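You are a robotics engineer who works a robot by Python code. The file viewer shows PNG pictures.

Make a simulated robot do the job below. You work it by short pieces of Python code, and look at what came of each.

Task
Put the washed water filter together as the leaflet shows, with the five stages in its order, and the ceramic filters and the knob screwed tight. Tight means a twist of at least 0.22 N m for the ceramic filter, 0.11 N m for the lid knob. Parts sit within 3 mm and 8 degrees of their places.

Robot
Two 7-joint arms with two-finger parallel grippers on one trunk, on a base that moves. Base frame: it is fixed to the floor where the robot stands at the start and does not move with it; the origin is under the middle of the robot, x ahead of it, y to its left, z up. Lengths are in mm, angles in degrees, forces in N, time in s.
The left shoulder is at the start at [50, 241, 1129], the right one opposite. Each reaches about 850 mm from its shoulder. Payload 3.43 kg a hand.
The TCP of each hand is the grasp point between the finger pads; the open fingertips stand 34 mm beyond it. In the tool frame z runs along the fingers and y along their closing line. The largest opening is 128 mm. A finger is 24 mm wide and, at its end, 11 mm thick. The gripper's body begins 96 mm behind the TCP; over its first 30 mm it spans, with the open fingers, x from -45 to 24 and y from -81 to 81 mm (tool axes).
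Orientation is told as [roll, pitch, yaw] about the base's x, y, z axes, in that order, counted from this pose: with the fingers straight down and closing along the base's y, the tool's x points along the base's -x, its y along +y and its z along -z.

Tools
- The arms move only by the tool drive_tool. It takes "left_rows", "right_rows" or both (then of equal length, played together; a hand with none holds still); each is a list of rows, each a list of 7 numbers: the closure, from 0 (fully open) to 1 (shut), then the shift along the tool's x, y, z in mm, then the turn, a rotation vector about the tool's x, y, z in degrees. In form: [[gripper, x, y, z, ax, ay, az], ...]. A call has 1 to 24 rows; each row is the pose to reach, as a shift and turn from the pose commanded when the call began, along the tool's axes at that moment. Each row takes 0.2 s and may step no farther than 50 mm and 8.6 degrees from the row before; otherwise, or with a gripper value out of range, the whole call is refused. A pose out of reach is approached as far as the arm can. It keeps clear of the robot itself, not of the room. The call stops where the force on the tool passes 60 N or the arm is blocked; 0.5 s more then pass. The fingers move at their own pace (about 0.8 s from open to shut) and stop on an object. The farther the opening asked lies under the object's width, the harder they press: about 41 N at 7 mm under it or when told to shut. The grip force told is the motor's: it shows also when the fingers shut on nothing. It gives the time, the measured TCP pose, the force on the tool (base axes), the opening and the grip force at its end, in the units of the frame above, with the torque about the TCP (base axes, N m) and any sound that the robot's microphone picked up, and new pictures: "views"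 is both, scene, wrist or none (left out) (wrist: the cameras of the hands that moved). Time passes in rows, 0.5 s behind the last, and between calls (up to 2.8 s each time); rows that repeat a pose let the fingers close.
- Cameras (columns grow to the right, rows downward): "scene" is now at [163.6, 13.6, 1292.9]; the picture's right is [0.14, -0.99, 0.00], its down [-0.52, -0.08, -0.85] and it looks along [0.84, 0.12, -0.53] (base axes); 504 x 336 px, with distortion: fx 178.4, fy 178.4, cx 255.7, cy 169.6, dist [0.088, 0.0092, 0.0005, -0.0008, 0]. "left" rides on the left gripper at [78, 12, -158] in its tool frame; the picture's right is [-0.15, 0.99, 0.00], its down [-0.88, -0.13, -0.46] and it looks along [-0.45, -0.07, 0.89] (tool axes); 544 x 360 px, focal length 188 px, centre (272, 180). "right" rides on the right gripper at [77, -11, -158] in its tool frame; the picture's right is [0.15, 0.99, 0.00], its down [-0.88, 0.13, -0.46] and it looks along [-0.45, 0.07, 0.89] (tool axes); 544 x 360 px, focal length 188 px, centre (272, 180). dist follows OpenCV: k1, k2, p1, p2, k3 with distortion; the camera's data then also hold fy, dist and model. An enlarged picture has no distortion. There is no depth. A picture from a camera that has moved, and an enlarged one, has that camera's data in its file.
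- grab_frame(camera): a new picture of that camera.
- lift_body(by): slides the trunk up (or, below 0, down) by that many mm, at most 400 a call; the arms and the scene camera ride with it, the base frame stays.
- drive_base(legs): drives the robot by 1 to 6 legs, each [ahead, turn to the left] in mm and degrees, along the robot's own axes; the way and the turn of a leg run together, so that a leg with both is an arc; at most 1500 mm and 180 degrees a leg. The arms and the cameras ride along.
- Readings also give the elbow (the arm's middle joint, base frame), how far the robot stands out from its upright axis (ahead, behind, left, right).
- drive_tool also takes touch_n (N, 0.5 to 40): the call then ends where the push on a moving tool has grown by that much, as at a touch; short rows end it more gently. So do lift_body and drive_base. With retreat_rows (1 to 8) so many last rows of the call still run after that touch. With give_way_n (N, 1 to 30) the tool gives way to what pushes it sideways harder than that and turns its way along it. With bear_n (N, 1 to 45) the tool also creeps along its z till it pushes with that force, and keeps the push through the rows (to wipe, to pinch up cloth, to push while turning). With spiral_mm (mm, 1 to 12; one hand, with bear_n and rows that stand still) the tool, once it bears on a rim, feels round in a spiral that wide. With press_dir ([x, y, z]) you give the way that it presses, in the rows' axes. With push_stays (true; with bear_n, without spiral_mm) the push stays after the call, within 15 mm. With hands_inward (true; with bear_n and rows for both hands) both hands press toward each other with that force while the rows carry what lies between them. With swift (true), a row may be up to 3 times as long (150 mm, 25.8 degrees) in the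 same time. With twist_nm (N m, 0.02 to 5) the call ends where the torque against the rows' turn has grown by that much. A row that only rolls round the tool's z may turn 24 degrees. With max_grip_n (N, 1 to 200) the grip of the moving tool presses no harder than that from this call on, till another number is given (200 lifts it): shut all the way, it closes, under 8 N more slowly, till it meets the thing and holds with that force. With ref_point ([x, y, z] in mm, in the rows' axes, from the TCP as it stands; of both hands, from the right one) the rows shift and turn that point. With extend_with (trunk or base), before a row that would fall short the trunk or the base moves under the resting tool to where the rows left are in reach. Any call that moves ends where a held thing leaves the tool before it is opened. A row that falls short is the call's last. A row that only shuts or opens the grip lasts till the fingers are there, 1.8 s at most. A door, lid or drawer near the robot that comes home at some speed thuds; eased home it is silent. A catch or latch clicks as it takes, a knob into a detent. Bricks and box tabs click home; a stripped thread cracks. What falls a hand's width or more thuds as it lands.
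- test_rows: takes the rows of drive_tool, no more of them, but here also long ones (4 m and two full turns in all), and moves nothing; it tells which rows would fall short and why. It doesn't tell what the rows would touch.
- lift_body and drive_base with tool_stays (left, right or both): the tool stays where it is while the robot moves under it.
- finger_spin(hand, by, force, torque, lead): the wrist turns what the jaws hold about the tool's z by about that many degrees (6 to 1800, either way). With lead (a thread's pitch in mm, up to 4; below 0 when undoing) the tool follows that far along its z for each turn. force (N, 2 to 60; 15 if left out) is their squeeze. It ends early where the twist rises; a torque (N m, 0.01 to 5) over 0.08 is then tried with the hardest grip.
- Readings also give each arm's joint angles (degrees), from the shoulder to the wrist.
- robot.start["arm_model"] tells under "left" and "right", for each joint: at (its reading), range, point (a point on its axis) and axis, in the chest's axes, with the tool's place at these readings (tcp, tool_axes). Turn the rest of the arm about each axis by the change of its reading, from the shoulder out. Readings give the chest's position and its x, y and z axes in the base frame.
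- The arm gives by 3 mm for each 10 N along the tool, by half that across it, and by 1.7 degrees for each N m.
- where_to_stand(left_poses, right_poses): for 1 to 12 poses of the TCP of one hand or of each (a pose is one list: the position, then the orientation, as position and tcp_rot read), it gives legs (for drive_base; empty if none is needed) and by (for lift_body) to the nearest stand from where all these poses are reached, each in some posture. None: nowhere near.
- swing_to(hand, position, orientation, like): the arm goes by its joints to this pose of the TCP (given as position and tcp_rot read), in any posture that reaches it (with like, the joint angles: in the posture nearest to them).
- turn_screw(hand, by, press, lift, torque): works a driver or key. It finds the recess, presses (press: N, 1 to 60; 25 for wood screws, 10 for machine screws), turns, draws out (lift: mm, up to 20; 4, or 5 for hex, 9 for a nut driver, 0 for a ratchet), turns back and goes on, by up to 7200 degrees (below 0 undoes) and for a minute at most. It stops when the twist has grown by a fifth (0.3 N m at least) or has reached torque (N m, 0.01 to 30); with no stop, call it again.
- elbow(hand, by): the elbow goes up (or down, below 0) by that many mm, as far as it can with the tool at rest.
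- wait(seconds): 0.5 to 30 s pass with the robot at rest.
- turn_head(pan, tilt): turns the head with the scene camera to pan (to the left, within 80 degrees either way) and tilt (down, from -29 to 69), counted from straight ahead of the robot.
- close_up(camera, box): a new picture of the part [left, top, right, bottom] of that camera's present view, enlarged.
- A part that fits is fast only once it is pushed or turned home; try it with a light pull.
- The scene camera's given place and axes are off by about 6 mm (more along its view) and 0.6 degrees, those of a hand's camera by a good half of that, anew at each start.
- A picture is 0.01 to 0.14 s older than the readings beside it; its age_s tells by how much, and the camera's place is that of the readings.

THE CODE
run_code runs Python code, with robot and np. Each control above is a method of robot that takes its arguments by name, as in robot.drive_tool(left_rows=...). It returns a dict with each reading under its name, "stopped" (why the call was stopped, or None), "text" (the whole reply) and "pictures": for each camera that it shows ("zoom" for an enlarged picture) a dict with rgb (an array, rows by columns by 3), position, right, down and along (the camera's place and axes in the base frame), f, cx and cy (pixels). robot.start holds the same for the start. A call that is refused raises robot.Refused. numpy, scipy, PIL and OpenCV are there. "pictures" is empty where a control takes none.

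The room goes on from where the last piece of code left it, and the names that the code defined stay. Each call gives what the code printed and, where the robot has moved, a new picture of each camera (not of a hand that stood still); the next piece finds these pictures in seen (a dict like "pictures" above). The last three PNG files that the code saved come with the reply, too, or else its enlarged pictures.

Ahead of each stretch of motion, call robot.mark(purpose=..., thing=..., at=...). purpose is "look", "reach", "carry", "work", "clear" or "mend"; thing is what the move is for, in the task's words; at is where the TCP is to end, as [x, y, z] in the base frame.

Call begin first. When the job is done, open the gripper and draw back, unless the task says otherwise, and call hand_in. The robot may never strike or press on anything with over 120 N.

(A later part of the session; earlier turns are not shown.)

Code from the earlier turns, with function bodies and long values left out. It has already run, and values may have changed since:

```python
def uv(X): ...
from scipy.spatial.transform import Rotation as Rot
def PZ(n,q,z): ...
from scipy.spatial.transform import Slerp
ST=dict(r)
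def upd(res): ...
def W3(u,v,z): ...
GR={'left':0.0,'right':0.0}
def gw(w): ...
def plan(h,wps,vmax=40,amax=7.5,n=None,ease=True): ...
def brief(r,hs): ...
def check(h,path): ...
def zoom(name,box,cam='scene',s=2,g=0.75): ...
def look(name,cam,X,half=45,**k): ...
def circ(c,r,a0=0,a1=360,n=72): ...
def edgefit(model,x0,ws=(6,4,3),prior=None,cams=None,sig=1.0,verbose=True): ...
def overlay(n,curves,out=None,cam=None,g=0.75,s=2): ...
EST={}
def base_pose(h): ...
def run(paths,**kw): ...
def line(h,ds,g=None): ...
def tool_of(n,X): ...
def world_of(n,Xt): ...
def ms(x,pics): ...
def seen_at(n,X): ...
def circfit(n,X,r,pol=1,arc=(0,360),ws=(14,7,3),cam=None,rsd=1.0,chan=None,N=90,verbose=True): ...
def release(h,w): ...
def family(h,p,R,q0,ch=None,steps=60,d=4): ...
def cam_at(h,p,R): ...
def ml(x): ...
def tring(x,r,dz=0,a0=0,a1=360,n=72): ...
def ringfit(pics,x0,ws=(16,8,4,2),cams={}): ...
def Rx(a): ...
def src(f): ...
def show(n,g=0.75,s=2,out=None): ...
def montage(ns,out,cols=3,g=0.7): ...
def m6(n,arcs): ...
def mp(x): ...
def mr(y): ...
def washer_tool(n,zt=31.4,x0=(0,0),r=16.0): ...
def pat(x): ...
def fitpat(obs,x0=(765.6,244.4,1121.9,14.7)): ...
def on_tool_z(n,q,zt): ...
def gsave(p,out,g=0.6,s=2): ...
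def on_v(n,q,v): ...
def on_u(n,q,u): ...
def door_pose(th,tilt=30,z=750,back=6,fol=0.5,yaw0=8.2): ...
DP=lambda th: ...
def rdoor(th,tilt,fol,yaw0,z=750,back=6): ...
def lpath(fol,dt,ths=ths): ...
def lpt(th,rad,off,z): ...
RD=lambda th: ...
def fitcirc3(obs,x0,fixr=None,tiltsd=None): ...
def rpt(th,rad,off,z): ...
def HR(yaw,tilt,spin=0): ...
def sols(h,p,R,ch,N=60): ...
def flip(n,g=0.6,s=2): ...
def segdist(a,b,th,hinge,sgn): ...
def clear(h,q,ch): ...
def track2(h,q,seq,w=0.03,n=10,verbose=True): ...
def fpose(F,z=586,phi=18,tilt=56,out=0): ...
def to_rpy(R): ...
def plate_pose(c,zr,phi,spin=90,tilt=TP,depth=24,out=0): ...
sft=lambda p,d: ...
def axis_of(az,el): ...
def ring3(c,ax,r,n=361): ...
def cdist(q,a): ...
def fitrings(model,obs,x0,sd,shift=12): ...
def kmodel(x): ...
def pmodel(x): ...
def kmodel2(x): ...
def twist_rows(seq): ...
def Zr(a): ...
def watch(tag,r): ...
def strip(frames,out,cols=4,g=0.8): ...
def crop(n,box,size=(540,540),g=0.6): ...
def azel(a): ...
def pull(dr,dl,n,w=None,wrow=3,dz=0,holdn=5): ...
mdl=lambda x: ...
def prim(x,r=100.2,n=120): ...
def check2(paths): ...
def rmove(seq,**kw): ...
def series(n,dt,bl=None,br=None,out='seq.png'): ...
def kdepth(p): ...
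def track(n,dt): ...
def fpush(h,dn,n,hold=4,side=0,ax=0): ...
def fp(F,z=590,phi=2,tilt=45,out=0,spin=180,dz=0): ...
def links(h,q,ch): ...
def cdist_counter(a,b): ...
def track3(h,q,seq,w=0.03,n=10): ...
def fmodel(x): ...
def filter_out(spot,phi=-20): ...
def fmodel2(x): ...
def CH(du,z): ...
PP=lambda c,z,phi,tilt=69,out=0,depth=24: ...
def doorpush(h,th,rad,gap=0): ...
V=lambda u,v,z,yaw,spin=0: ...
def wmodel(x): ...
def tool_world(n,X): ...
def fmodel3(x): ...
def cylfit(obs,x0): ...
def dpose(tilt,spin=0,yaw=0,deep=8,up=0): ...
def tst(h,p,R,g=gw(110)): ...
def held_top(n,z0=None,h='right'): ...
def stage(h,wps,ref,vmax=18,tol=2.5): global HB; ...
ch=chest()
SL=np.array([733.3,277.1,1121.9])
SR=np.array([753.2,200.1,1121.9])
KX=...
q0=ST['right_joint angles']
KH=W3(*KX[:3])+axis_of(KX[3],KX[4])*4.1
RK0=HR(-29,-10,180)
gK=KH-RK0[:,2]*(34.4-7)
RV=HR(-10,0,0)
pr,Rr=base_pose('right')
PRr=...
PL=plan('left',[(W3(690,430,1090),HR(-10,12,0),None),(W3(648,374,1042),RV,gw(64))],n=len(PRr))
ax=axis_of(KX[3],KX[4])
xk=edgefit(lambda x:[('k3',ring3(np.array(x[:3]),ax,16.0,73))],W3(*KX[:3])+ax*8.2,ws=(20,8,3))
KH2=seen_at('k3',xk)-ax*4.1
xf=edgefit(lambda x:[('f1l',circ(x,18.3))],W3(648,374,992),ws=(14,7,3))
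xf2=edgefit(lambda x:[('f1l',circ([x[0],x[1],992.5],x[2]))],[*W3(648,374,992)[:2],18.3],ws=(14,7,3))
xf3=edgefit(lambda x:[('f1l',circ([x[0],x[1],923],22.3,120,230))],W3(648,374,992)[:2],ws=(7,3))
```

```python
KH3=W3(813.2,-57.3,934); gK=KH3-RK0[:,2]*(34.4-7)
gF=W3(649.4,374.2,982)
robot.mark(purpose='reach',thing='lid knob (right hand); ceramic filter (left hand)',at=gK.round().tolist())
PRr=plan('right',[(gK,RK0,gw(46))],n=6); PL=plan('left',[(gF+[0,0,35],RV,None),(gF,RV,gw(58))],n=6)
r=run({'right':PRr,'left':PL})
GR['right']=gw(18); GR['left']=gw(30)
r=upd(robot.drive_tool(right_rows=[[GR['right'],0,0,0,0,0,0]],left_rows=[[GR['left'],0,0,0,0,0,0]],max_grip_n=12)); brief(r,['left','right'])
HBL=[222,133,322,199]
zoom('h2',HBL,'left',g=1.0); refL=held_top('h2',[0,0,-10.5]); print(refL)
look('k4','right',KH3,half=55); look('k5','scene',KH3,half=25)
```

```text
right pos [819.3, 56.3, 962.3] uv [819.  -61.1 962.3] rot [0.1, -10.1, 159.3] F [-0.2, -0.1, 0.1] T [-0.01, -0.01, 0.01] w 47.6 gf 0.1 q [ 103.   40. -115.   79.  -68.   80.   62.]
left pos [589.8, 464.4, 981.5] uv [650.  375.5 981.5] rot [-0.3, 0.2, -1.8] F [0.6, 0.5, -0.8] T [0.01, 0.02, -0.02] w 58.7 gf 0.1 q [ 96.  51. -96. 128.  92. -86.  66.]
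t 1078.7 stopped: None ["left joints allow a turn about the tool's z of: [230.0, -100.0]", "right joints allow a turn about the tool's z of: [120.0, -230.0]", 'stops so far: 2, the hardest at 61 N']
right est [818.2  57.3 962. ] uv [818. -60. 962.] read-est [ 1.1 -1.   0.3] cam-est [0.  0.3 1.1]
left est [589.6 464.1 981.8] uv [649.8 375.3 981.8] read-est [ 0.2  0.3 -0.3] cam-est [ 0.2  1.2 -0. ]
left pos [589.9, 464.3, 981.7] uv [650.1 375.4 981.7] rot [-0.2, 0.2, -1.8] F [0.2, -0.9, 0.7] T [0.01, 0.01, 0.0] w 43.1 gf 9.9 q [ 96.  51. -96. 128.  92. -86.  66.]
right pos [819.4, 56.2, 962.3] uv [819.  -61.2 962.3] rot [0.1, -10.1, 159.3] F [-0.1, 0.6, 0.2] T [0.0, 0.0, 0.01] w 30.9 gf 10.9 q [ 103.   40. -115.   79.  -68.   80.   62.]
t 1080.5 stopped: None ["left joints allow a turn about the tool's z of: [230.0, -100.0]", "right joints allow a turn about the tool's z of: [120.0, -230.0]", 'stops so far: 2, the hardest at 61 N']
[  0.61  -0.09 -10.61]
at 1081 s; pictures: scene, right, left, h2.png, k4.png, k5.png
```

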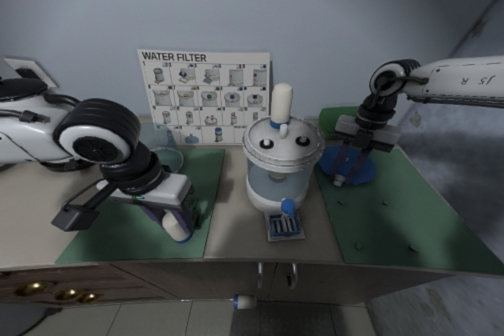

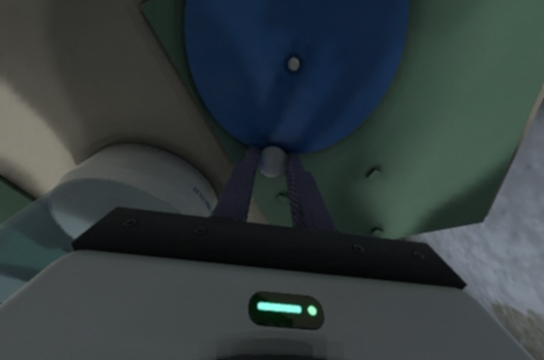

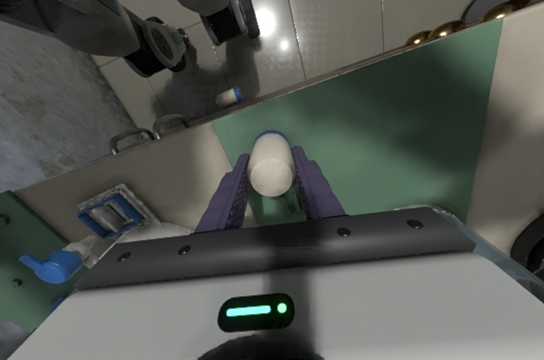

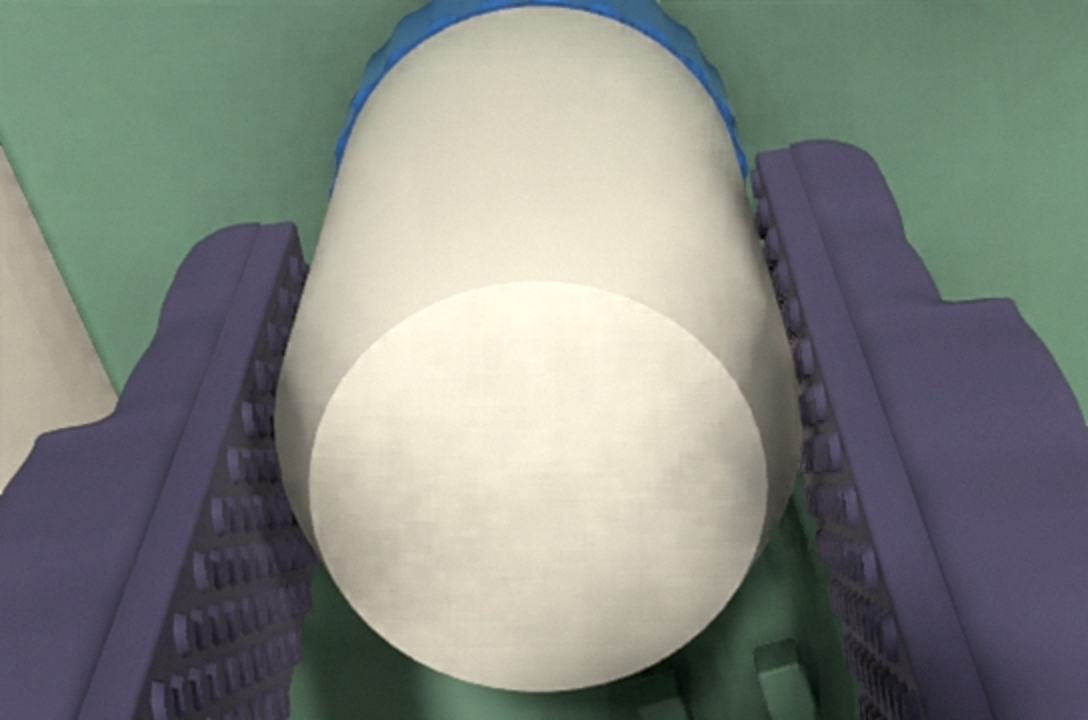

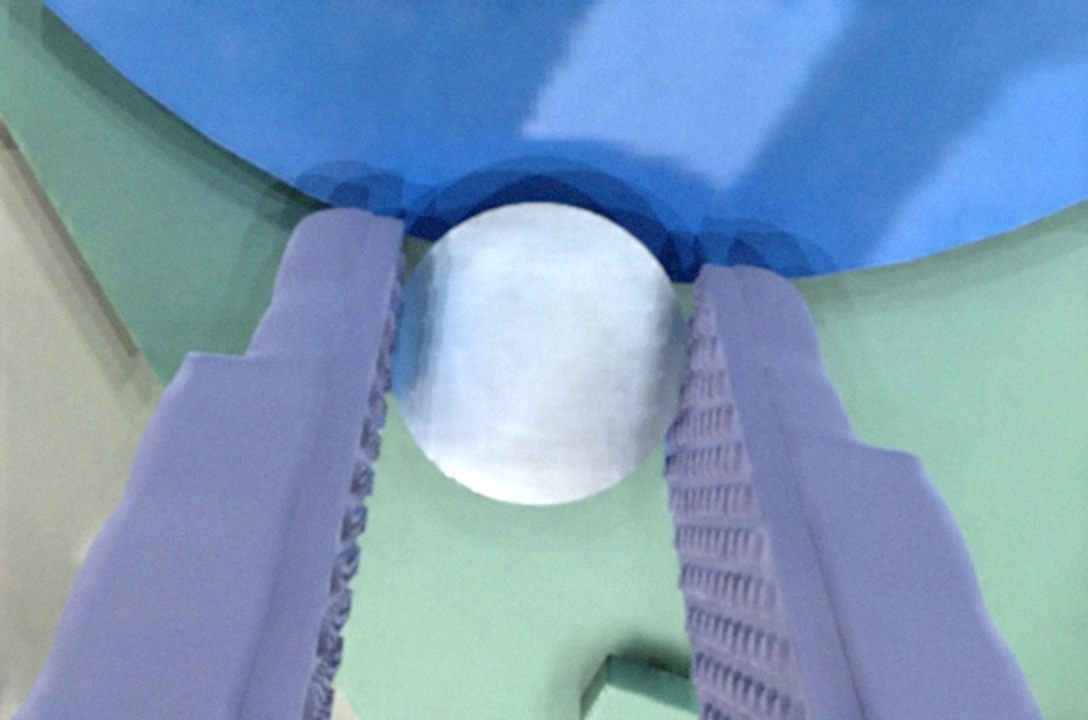

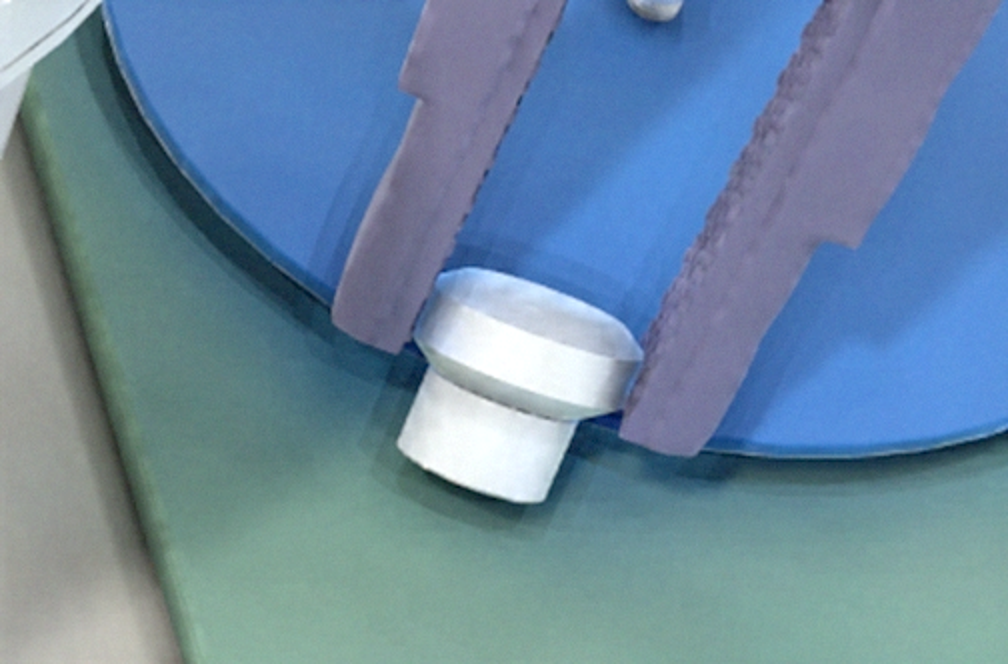

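```python
HB=HBL
pk,Rk=base_pose('right')
hk=Rk.T@(KH3-pk); axk=Rk.T@ax; print(hk.round(1),axk.round(2))
# turn that stands the knob's axis upright
dR=Rot.align_vectors([[0,0,1.]],[ax])[0].as_matrix(); RK1=dR@Rk
KSP=(742,-105)
s1=W3(*KSP,908+21.6+7)-RK1@hk
PRr=plan('right',[(pk+[-2,0,18],Rk,None),((pk+s1)/2+[0,0,24],Slerp([0,1],Rot.from_matrix([Rk,RK1]))(0.5).as_matrix(),None),(s1,RK1,None)],vmax=16,amax=4.5)
PL=plan('left',[(base_pose('left')[0]+[0,0,12],RV,None)],n=4)
if check2({'right':PRr,'left':PL}):
    robot.mark(purpose='carry',thing='lid knob (right hand); ceramic filter (left hand)',at=s1.round().tolist())
    r=run({'right':PRr,'left':PL})
    zoom('h2',HB,'left',g=1.0); print(held_top('h2',refL))
    Kn=W3(*KSP,930); look('k6','right',Kn,half=55); look('k7','scene',Kn,half=25)
```

```text
[-0.5 -0.1 28.5] [ 0.43  0.   -0.9 ]
every row is in reach
right pos [738.1, 7.3, 963.0] uv [731.6 -98.  963. ] rot [0.2, 25.8, 159.4] F [-1.1, -0.9, 0.1] T [0.0, -0.02, -0.05] w 30.9 gf 11.5 q [ 112.   60. -124.  132. -118.   77.  106.]
left pos [589.0, 464.6, 992.7] uv [649.2 375.8 992.7] rot [0.4, 0.2, -1.9] F [1.0, 0.0, -1.7] T [0.01, -0.01, 0.0] w 43.1 gf 9.8 q [ 98.  50. -97. 128.  94. -87.  66.]
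t 1083.3 stopped: None ["left joints allow a turn about the tool's z of: [230.0, -100.0]", "right joints allow a turn about the tool's z of: [70.0, -280.0]", 'stops so far: 2, the hardest at 61 N']
right est [738.3   7.3 962.5] uv [731.8 -98.1 962.5] read-est [-0.2 -0.   0.5] cam-est [ 0.3  1.6 -0.4]
left est [589.3 464.5 993.7] uv [649.5 375.7 993.7] read-est [-0.3  0.1 -1. ] cam-est [-0.2  0.4  0.6]
[  0.61  -0.08 -10.62]
at 1083 s; pictures: scene, right, left, h2.png, k6.png, k7.png
```

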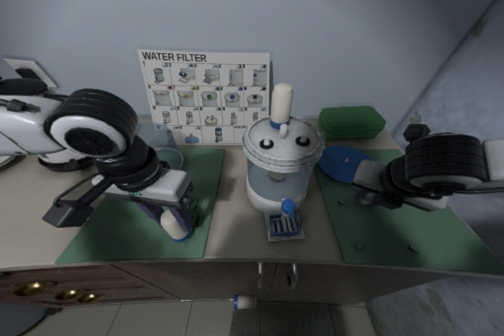

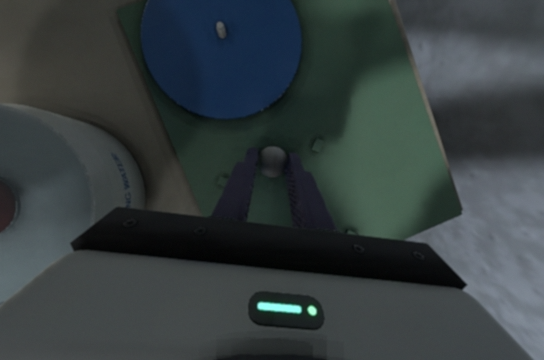

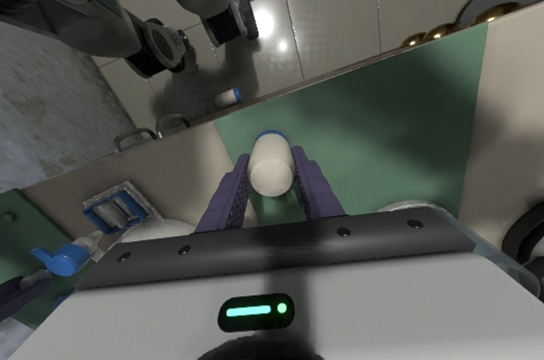

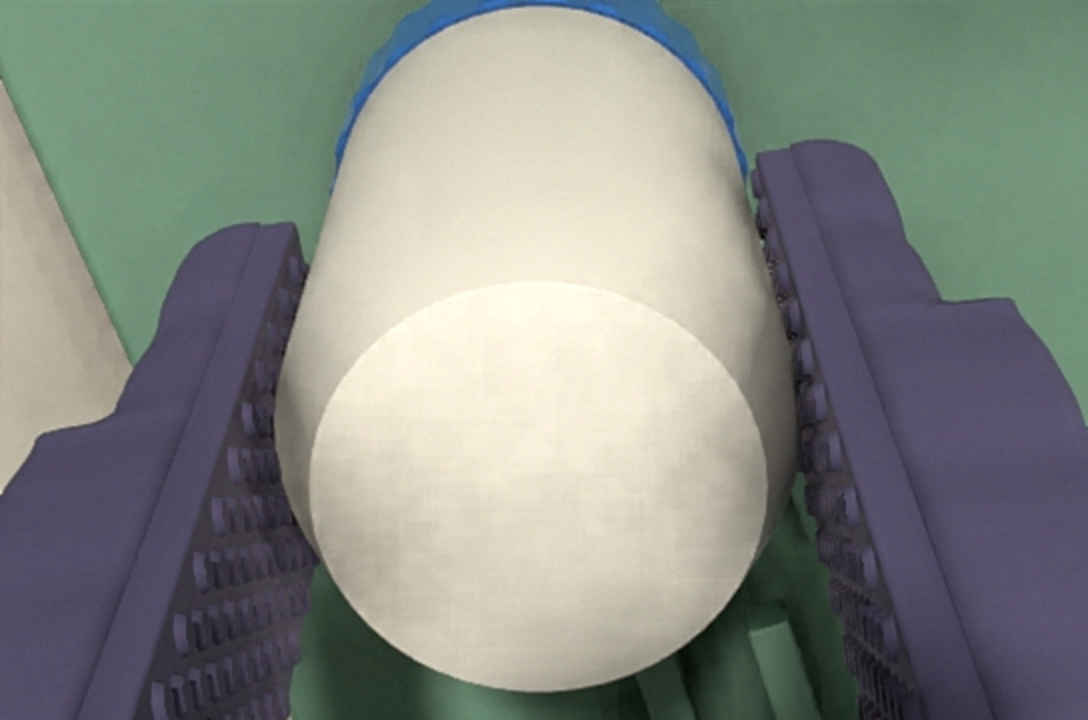

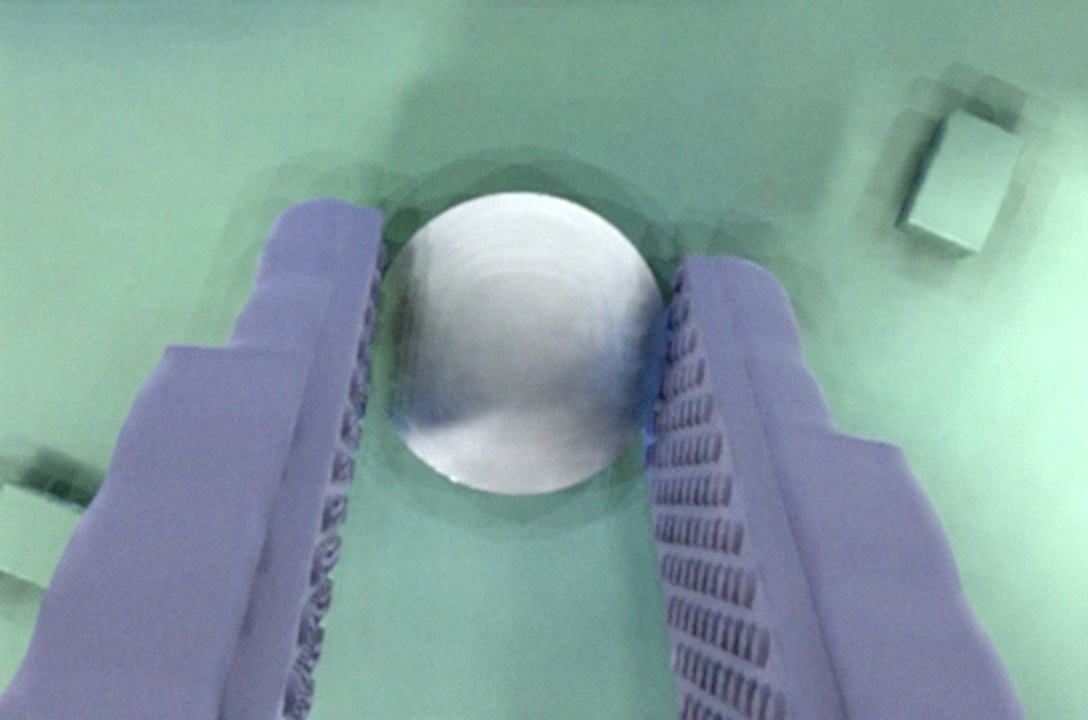

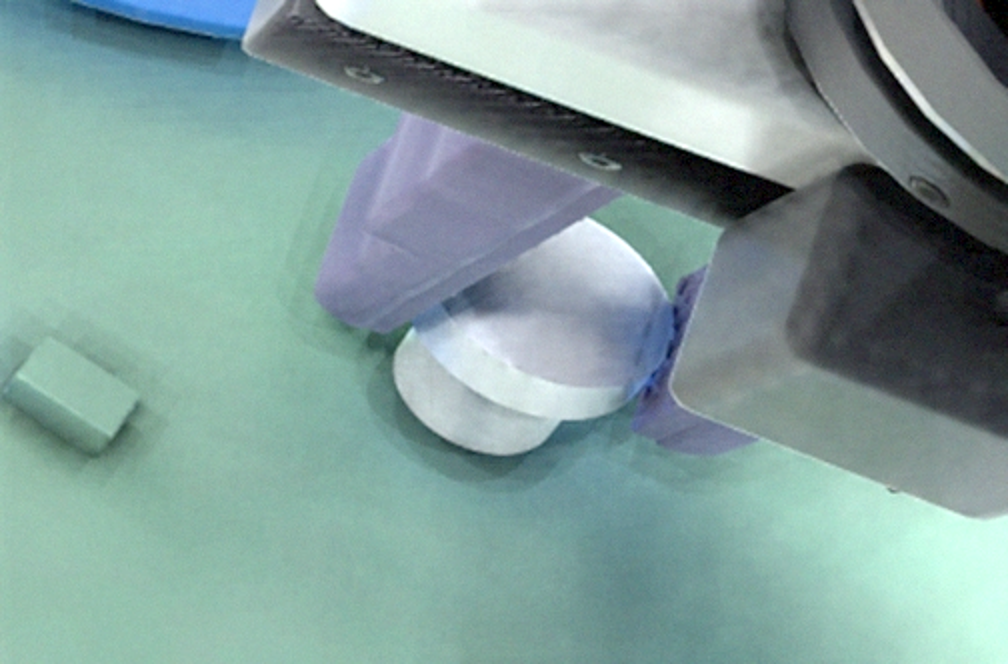

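```python
robot.mark(purpose='carry',thing='lid knob',at=(s1-[0,0,7]).round().tolist())
r=run({'right':line('right',[(0,0,-z) for z in (3,5,6.5,8,9.5,11)])},touch_n=2.0)
look('k7','scene',Kn,half=25)
```

```text
right off by [ 1.  -2.4  6.7]
right pos [739.3, 4.9, 958.2] uv [ 732.4 -100.6  958.2] rot [0.3, 25.7, 159.4] F [-0.8, 0.5, 0.3] T [-0.02, 0.01, -0.03] w 30.9 gf 11.3 q [ 111.   60. -124.  132. -119.   77.  106.]
t 1084.5 stopped: stopped in row 3 (right hand): the force on the tool changed by as much as was asked; the commanded pose now lies on the row's line, as far along as the tool got ["right joints allow a turn about the tool's z of: [70.0, -280.0]", 'stops so far: 2, the hardest at 61 N', "stopped in row 3 (right hand): the force on the tool changed by as much as was asked; the commanded pose now lies on the row's line, as far along as the tool got"]
right est [739.4   5.9 958.1] uv [732.7 -99.7 958.1] read-est [-0.1 -1.   0.1] cam-est [ 0.1  0.7 -0.1]
at 1084 s; pictures: scene, right, k7.png
```

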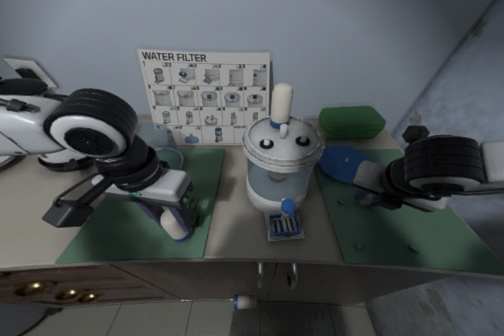

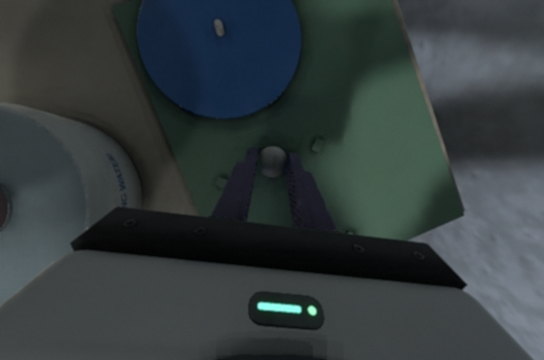

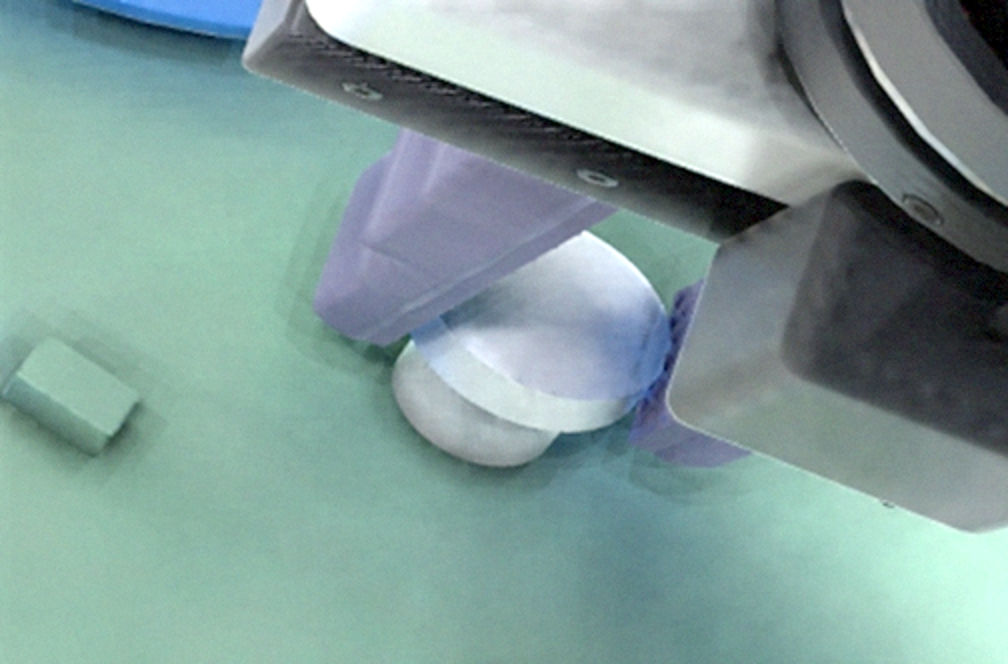

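```python
robot.mark(purpose='clear',thing='lid knob',at=W3(760,-120,1060).round().tolist())
release('right',48)
pk,Rk=base_pose('right')
RP=HR(-15,8,180)
PRr=plan('right',[(pk+[0,0,30],Rk,None),(W3(765,-115,1060),RP,None)],vmax=25,amax=5)
check('right',PRr); r=run({'right':PRr})
look('k7','scene',Kn,half=25)
robot.mark(purpose='carry',thing='ceramic filter',at=[733,277,1212])
t,ok=stage('left',[(W3(690,372,1020),RV,None),(W3(745,345,1075),RV,None)],refL)
if ok: t,ok=stage('left',[(W3(760,320,1150),RV,None),(W3(762,290,1212),RV,None)],refL)
print(ok)
```

```text
every row is in reach
right pos [773.5, -3.6, 1060.6] uv [ 765.1 -113.9 1060.6] rot [-0.1, 7.9, 173.3] F [-0.2, -0.6, 0.0] T [0.0, 0.0, 0.01] w 47.9 gf 0.1 q [ 122.   60. -115.  109.  -82.   84.   61.]
t 1087.0 stopped: None ["right joints allow a turn about the tool's z of: [110.0, -230.0]", 'stops so far: 2, the hardest at 61 N']
right est [ 772.9   -4.1 1060.1] uv [ 764.4 -114.3 1060.1] read-est [0.6 0.5 0.5] cam-est [-1.4  0.5 -0.3]
left pos [689.3, 446.0, 1073.2] uv [ 745.9  343.1 1073.2] rot [0.4, 0.3, -2.0] F [-0.2, -0.6, -1.1] T [0.01, 0.02, 0.01] w 43.1 gf 9.9 q [103.  37. -90. 102. 102. -96.  55.]
t 1089.2 stopped: None ["left joints allow a turn about the tool's z of: [220.0, -120.0]", 'stops so far: 2, the hardest at 61 N']
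left est [ 688.8  447.2 1074.2] uv [ 745.5  344.4 1074.2] read-est [ 0.5 -1.2 -1. ] cam-est [ 0.4  0.3 -0.3]
   held [  0.6  -0.1 -10.5] 43.1
left pos [714.2, 396.2, 1212.0] uv [ 763.4  290.3 1212. ] rot [-0.1, 0.2, -1.9] F [0.0, -0.6, -1.0] T [0.04, -0.02, 0.02] w 43.1 gf 10.5 q [ 118.   22.  -89.   80.  115. -106.   51.]
t 1091.8 stopped: None ["left joints allow a turn about the tool's z of: [220.0, -150.0]", 'stops so far: 2, the hardest at 61 N']
left est [ 713.5  396.  1212.5] uv [ 762.7  290.1 1212.5] read-est [ 0.7  0.2 -0.5] cam-est [0.3 0.1 1. ]
   held [  0.6  -0.1 -10.4] 43.1
True
at 1092 s; pictures: scene, right, left, k7.png, h2.png
```

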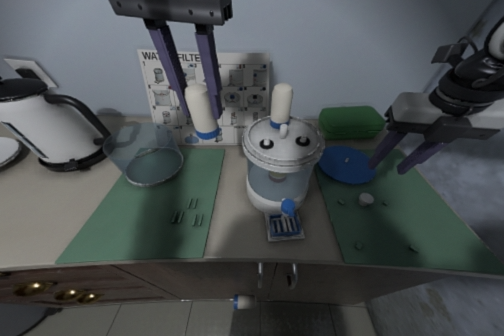

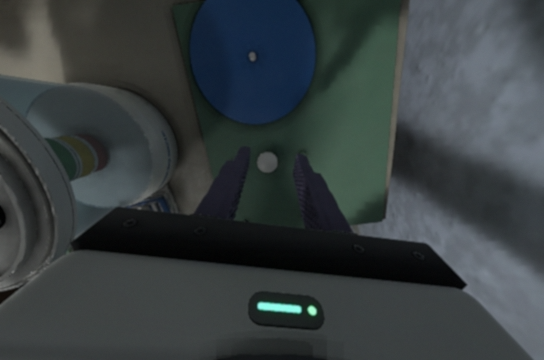

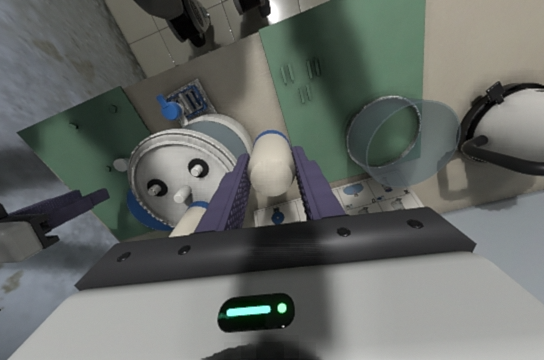

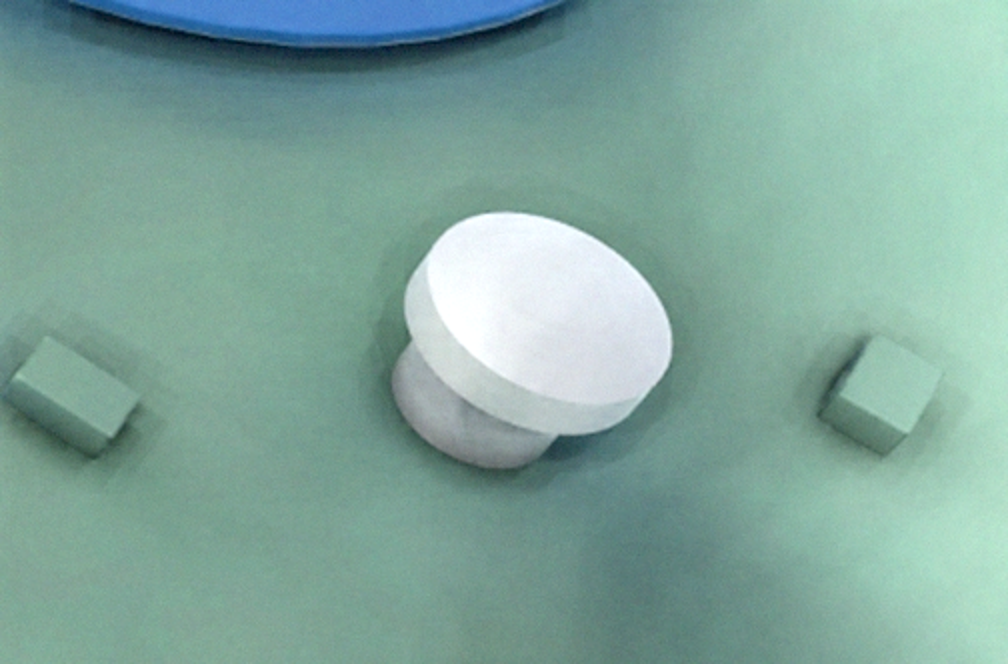

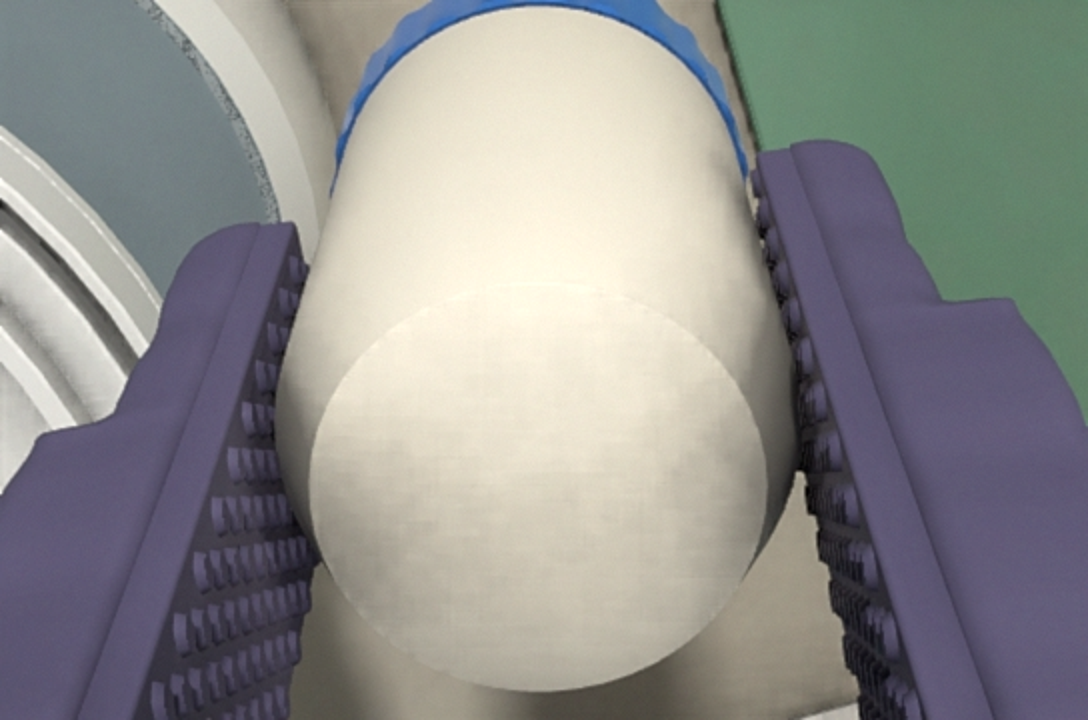

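```python
look('s0','left',np.array([750,245,1120.]),half=55)
t,ok=stage('left',[(W3(765,215,1210),RV,None),(np.array([SL[0],SL[1],1202.0])-RV@np.array([0.6,-0.1,0]),RV,None)],refL,vmax=16)
look('s1','left',np.array([750,245,1120.]),half=75); look('s2','scene',np.array([750,255,1135.]),half=40)
```

```text
left pos [735.4, 278.3, 1201.9] uv [ 767.6  170.6 1201.9] rot [0.1, -0.1, -1.8] F [0.3, -0.3, -0.9] T [0.0, 0.01, 0.02] w 43.1 gf 10.0 q [ 117.    2.  -89.   65.  114. -103.   56.]
t 1094.1 stopped: None ["left joints allow a turn about the tool's z of: [230.0, -140.0]", 'stops so far: 2, the hardest at 61 N']
left est [ 734.7  277.4 1201.8] uv [ 766.7  169.8 1201.8] read-est [0.7 0.9 0.1] cam-est [ 0.4 -0.4 -0.3]
   held [  0.6  -0.1 -10.5] 43.1
at 1094 s; pictures: scene, left, h2.png, s1.png, s2.png
```

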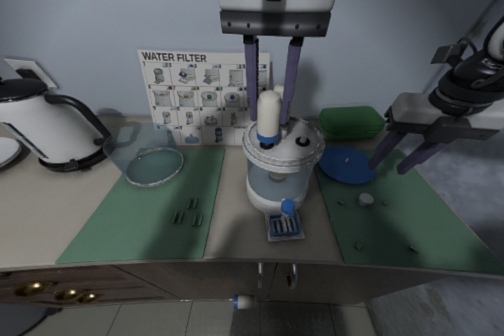

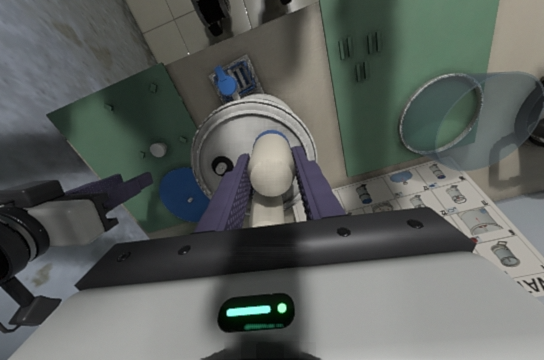

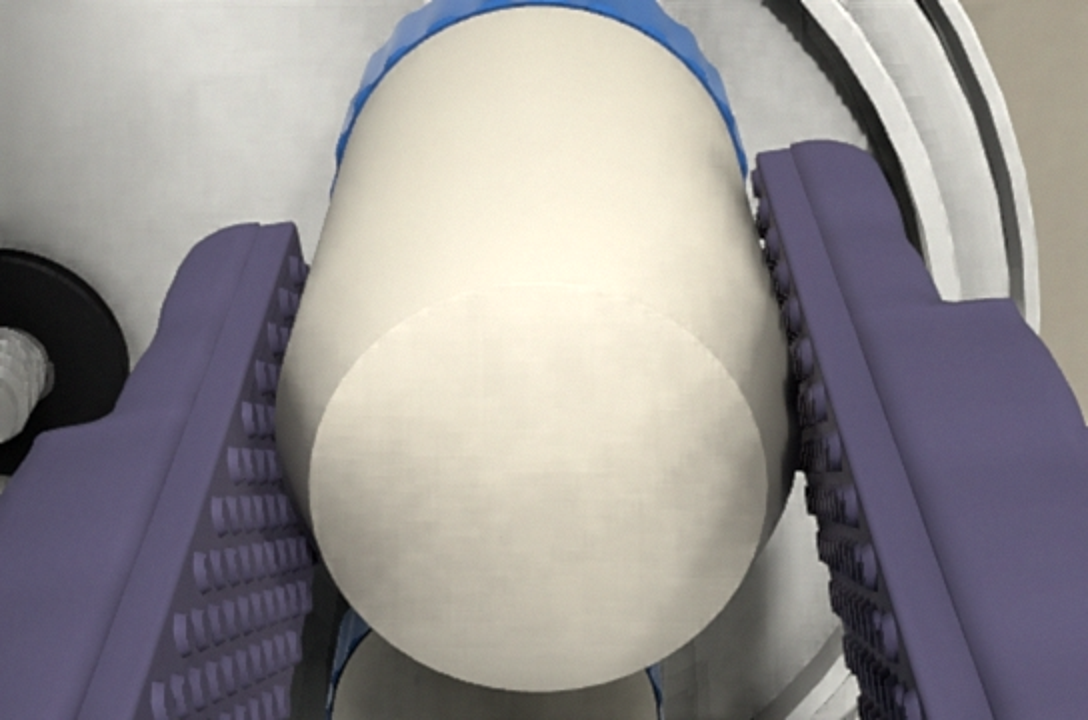

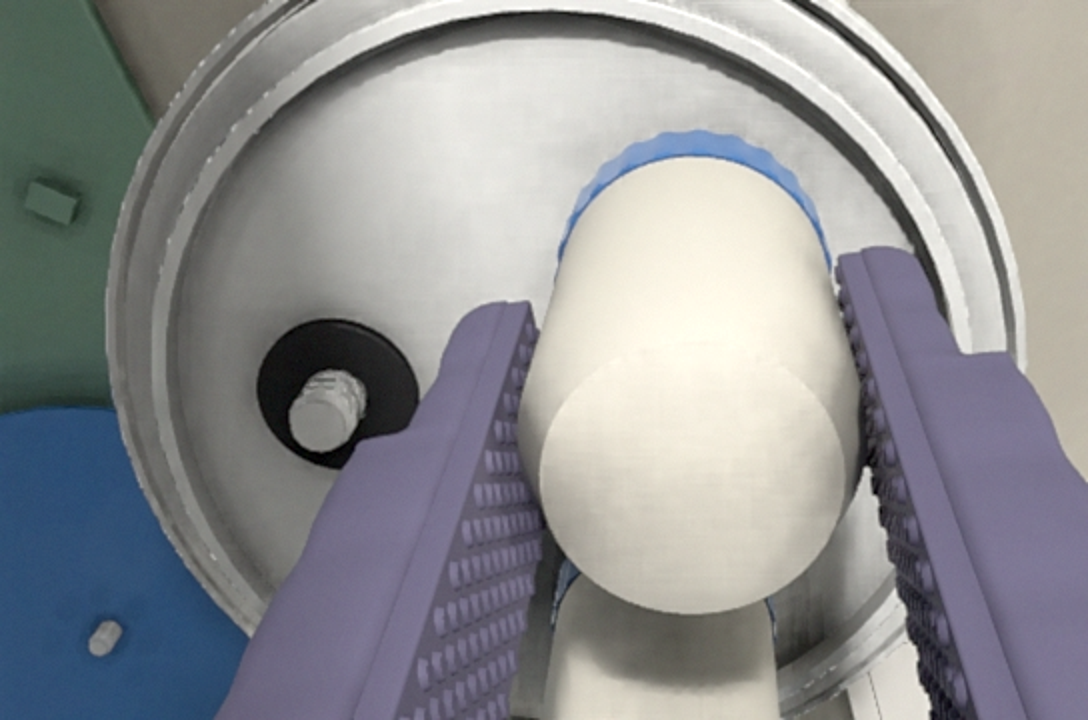

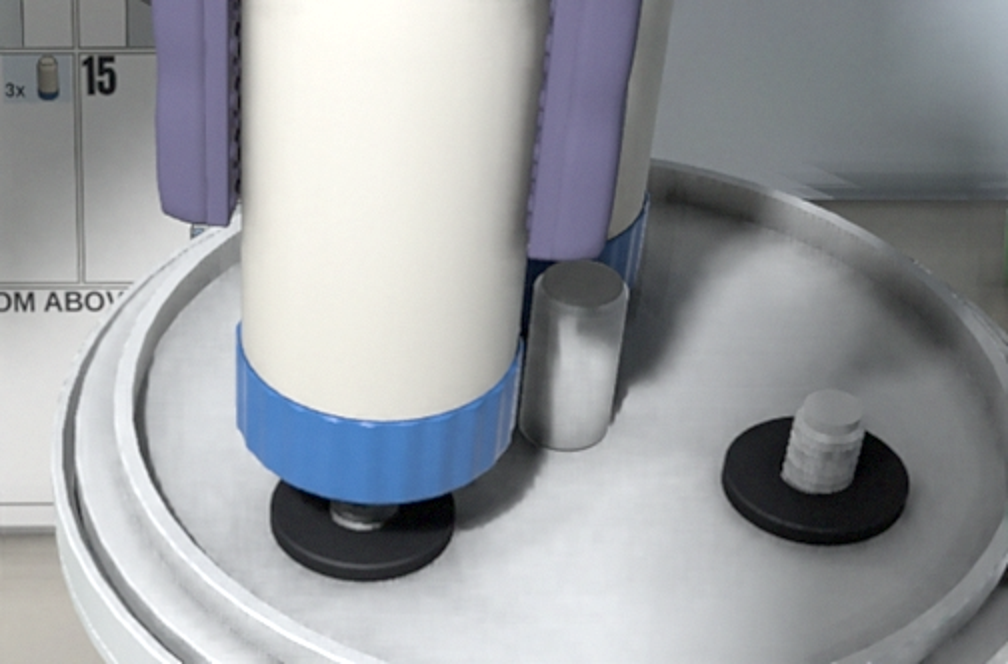

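```python
PRs=PZ('s1',(321,419),1121.9); print('R seen',PRs.round(1),'nominal',SR)
rc,rr=circfit('s1',np.array([765.6,244.5,1110]),80,pol=-1,arc=(150,300),ws=(10,5,3),rsd=3)
tp=held_top('h2',refL); top=world_of('s1',tp); print('top',top.round(1))
xc=edgefit(lambda x:[('s1',circ([x[0],x[1],top[2]-69],22.3,110,240))],top[:2],ws=(7,3)); 
Ls=PRs+(SL-SR); print('L by R',Ls.round(1),'offset L - collar',(Ls[:2]-xc).round(2))
# scene
P=fitpat([('s2','R',(832,409)),('s2','P',(583,283))],x0=(765.6,244.4,1121.9,14.7)) if False else None
Rsn=PZ('s2',(832,409),1121.9); Psn=PZ('s2',(583,283),1134.0); print('scene R',Rsn.round(1),'P',Psn.round(1))
wl=edgefit(lambda x:[('s2',circ([x[0],x[1],1107.0],x[2],110,260))],[SL[0],SL[1],17],ws=(14,7,3))
wr=edgefit(lambda x:[('s2',circ([x[0],x[1],1107.0],x[2],0,360))],[SR[0],SR[1],17],ws=(14,7,3))
cs=edgefit(lambda x:[('s2',circ([x[0],x[1],x[2]],23,110,255)),('s2',circ([x[0],x[1],x[2]+15.5],22.4,110,255))],[SL[0],SL[1],1128],ws=(14,7,3),prior=[10,10,1])
overlay('s2',[circ([*wl[:2],1107],wl[2]),circ([*wr[:2],1107],wr[2]),circ(cs,23),circ(cs+[0,0,15.5],22.4)])
overlay('s1',[circ(rc,rr),circ([*xc,top[2]-69],22.3),circ(top,18.3),circ(PRs,6)])
```

```text
R seen [ 753.1  201.5 1121.9] nominal [ 753.2  200.1 1121.9]
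s1 circle [767.3  245.04  81.67] med 0.26 used 64
top [ 734.4  276.8 1212.1]
fit [734.26 276.94] med res 0.22
L by R [ 733.2  278.5 1121.9] offset L - collar [-1.08  1.58]
scene R [ 754.   199.5 1121.9] P [ 767.   243.5 1134. ]
fit [731.22 276.59  15.72] med res 0.01
fit [752.15 199.86  16.11] med res 0.58
fit [ 731.76  275.33 1129.92] med res 0.3
at 1094 s; pictures: s2.png, s1.png
```

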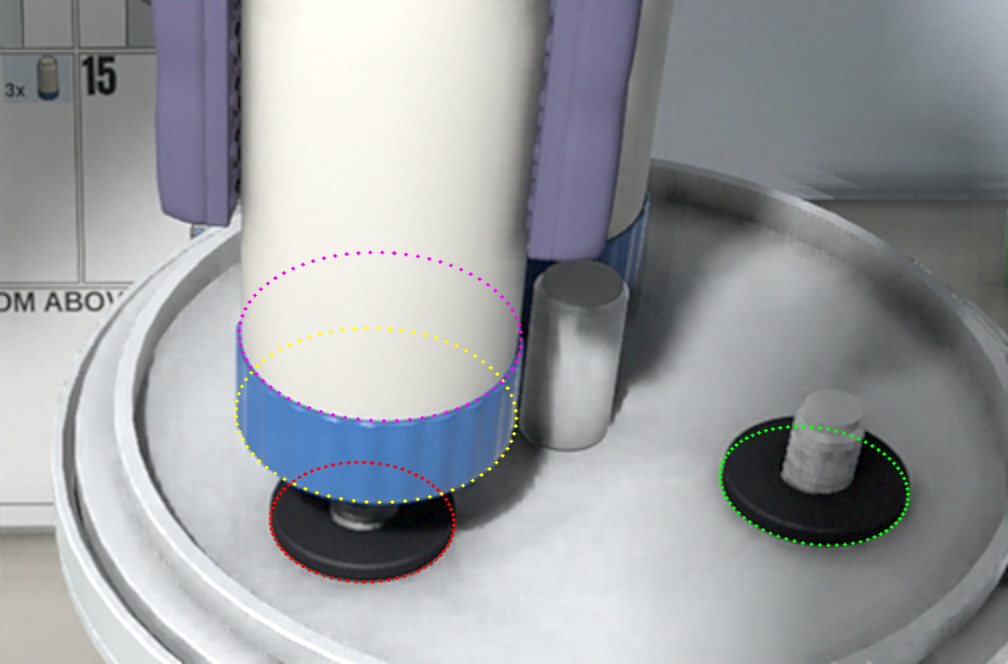

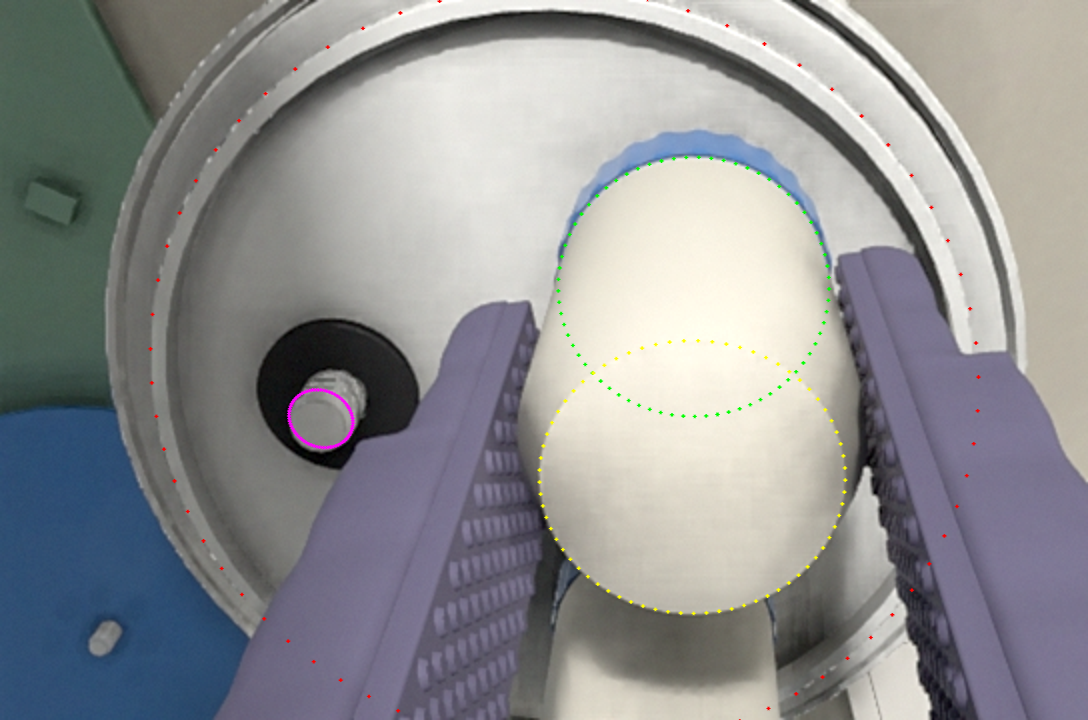

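```python
robot.mark(purpose='carry',thing='ceramic filter',at=[734,278.5,1187])
r=run({'left':line('left',[(-0.4,1.2,-z) for z in (2,4.5,7,9.5,12,14,16,18,20)])},touch_n=3)
zoom('h2',HB,'left',g=1.0); t=held_top('h2',refL); print(t, 'bottom',EST['left'][0][2]-84.5-t[2])
look('s2','scene',np.array([750,255,1135.]),half=40)
```

```text
left off by [ 0.  -0.5  5.2]
left pos [734.3, 278.1, 1187.0] uv [ 766.5  170.5 1187. ] rot [0.1, -0.4, -1.7] F [3.3, -0.7, -1.1] T [0.09, -0.11, 0.0] w 43.1 gf 9.6 q [ 116.    3.  -89.   68.  113. -101.   57.]
t 1096.2 stopped: stopped in row 8 (left hand): the force on the tool changed by as much as was asked; the commanded pose now lies on the row's line, as far along as the tool got ["left joints allow a turn about the tool's z of: [230.0, -140.0]", 'stops so far: 2, the hardest at 61 N', "stopped in row 8 (left hand): the force on the tool changed by as much as was asked; the commanded pose now lies on the row's line, as far along as the tool got"]
left est [ 735.8  277.7 1187.3] uv [ 767.9  169.9 1187.3] read-est [-1.5  0.4 -0.3] cam-est [ 1.1 -0.3  0.2]
[  0.02  -0.14 -10.15] bottom 1112.965690534547
at 1096 s; pictures: scene, left, h2.png, s2.png
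```

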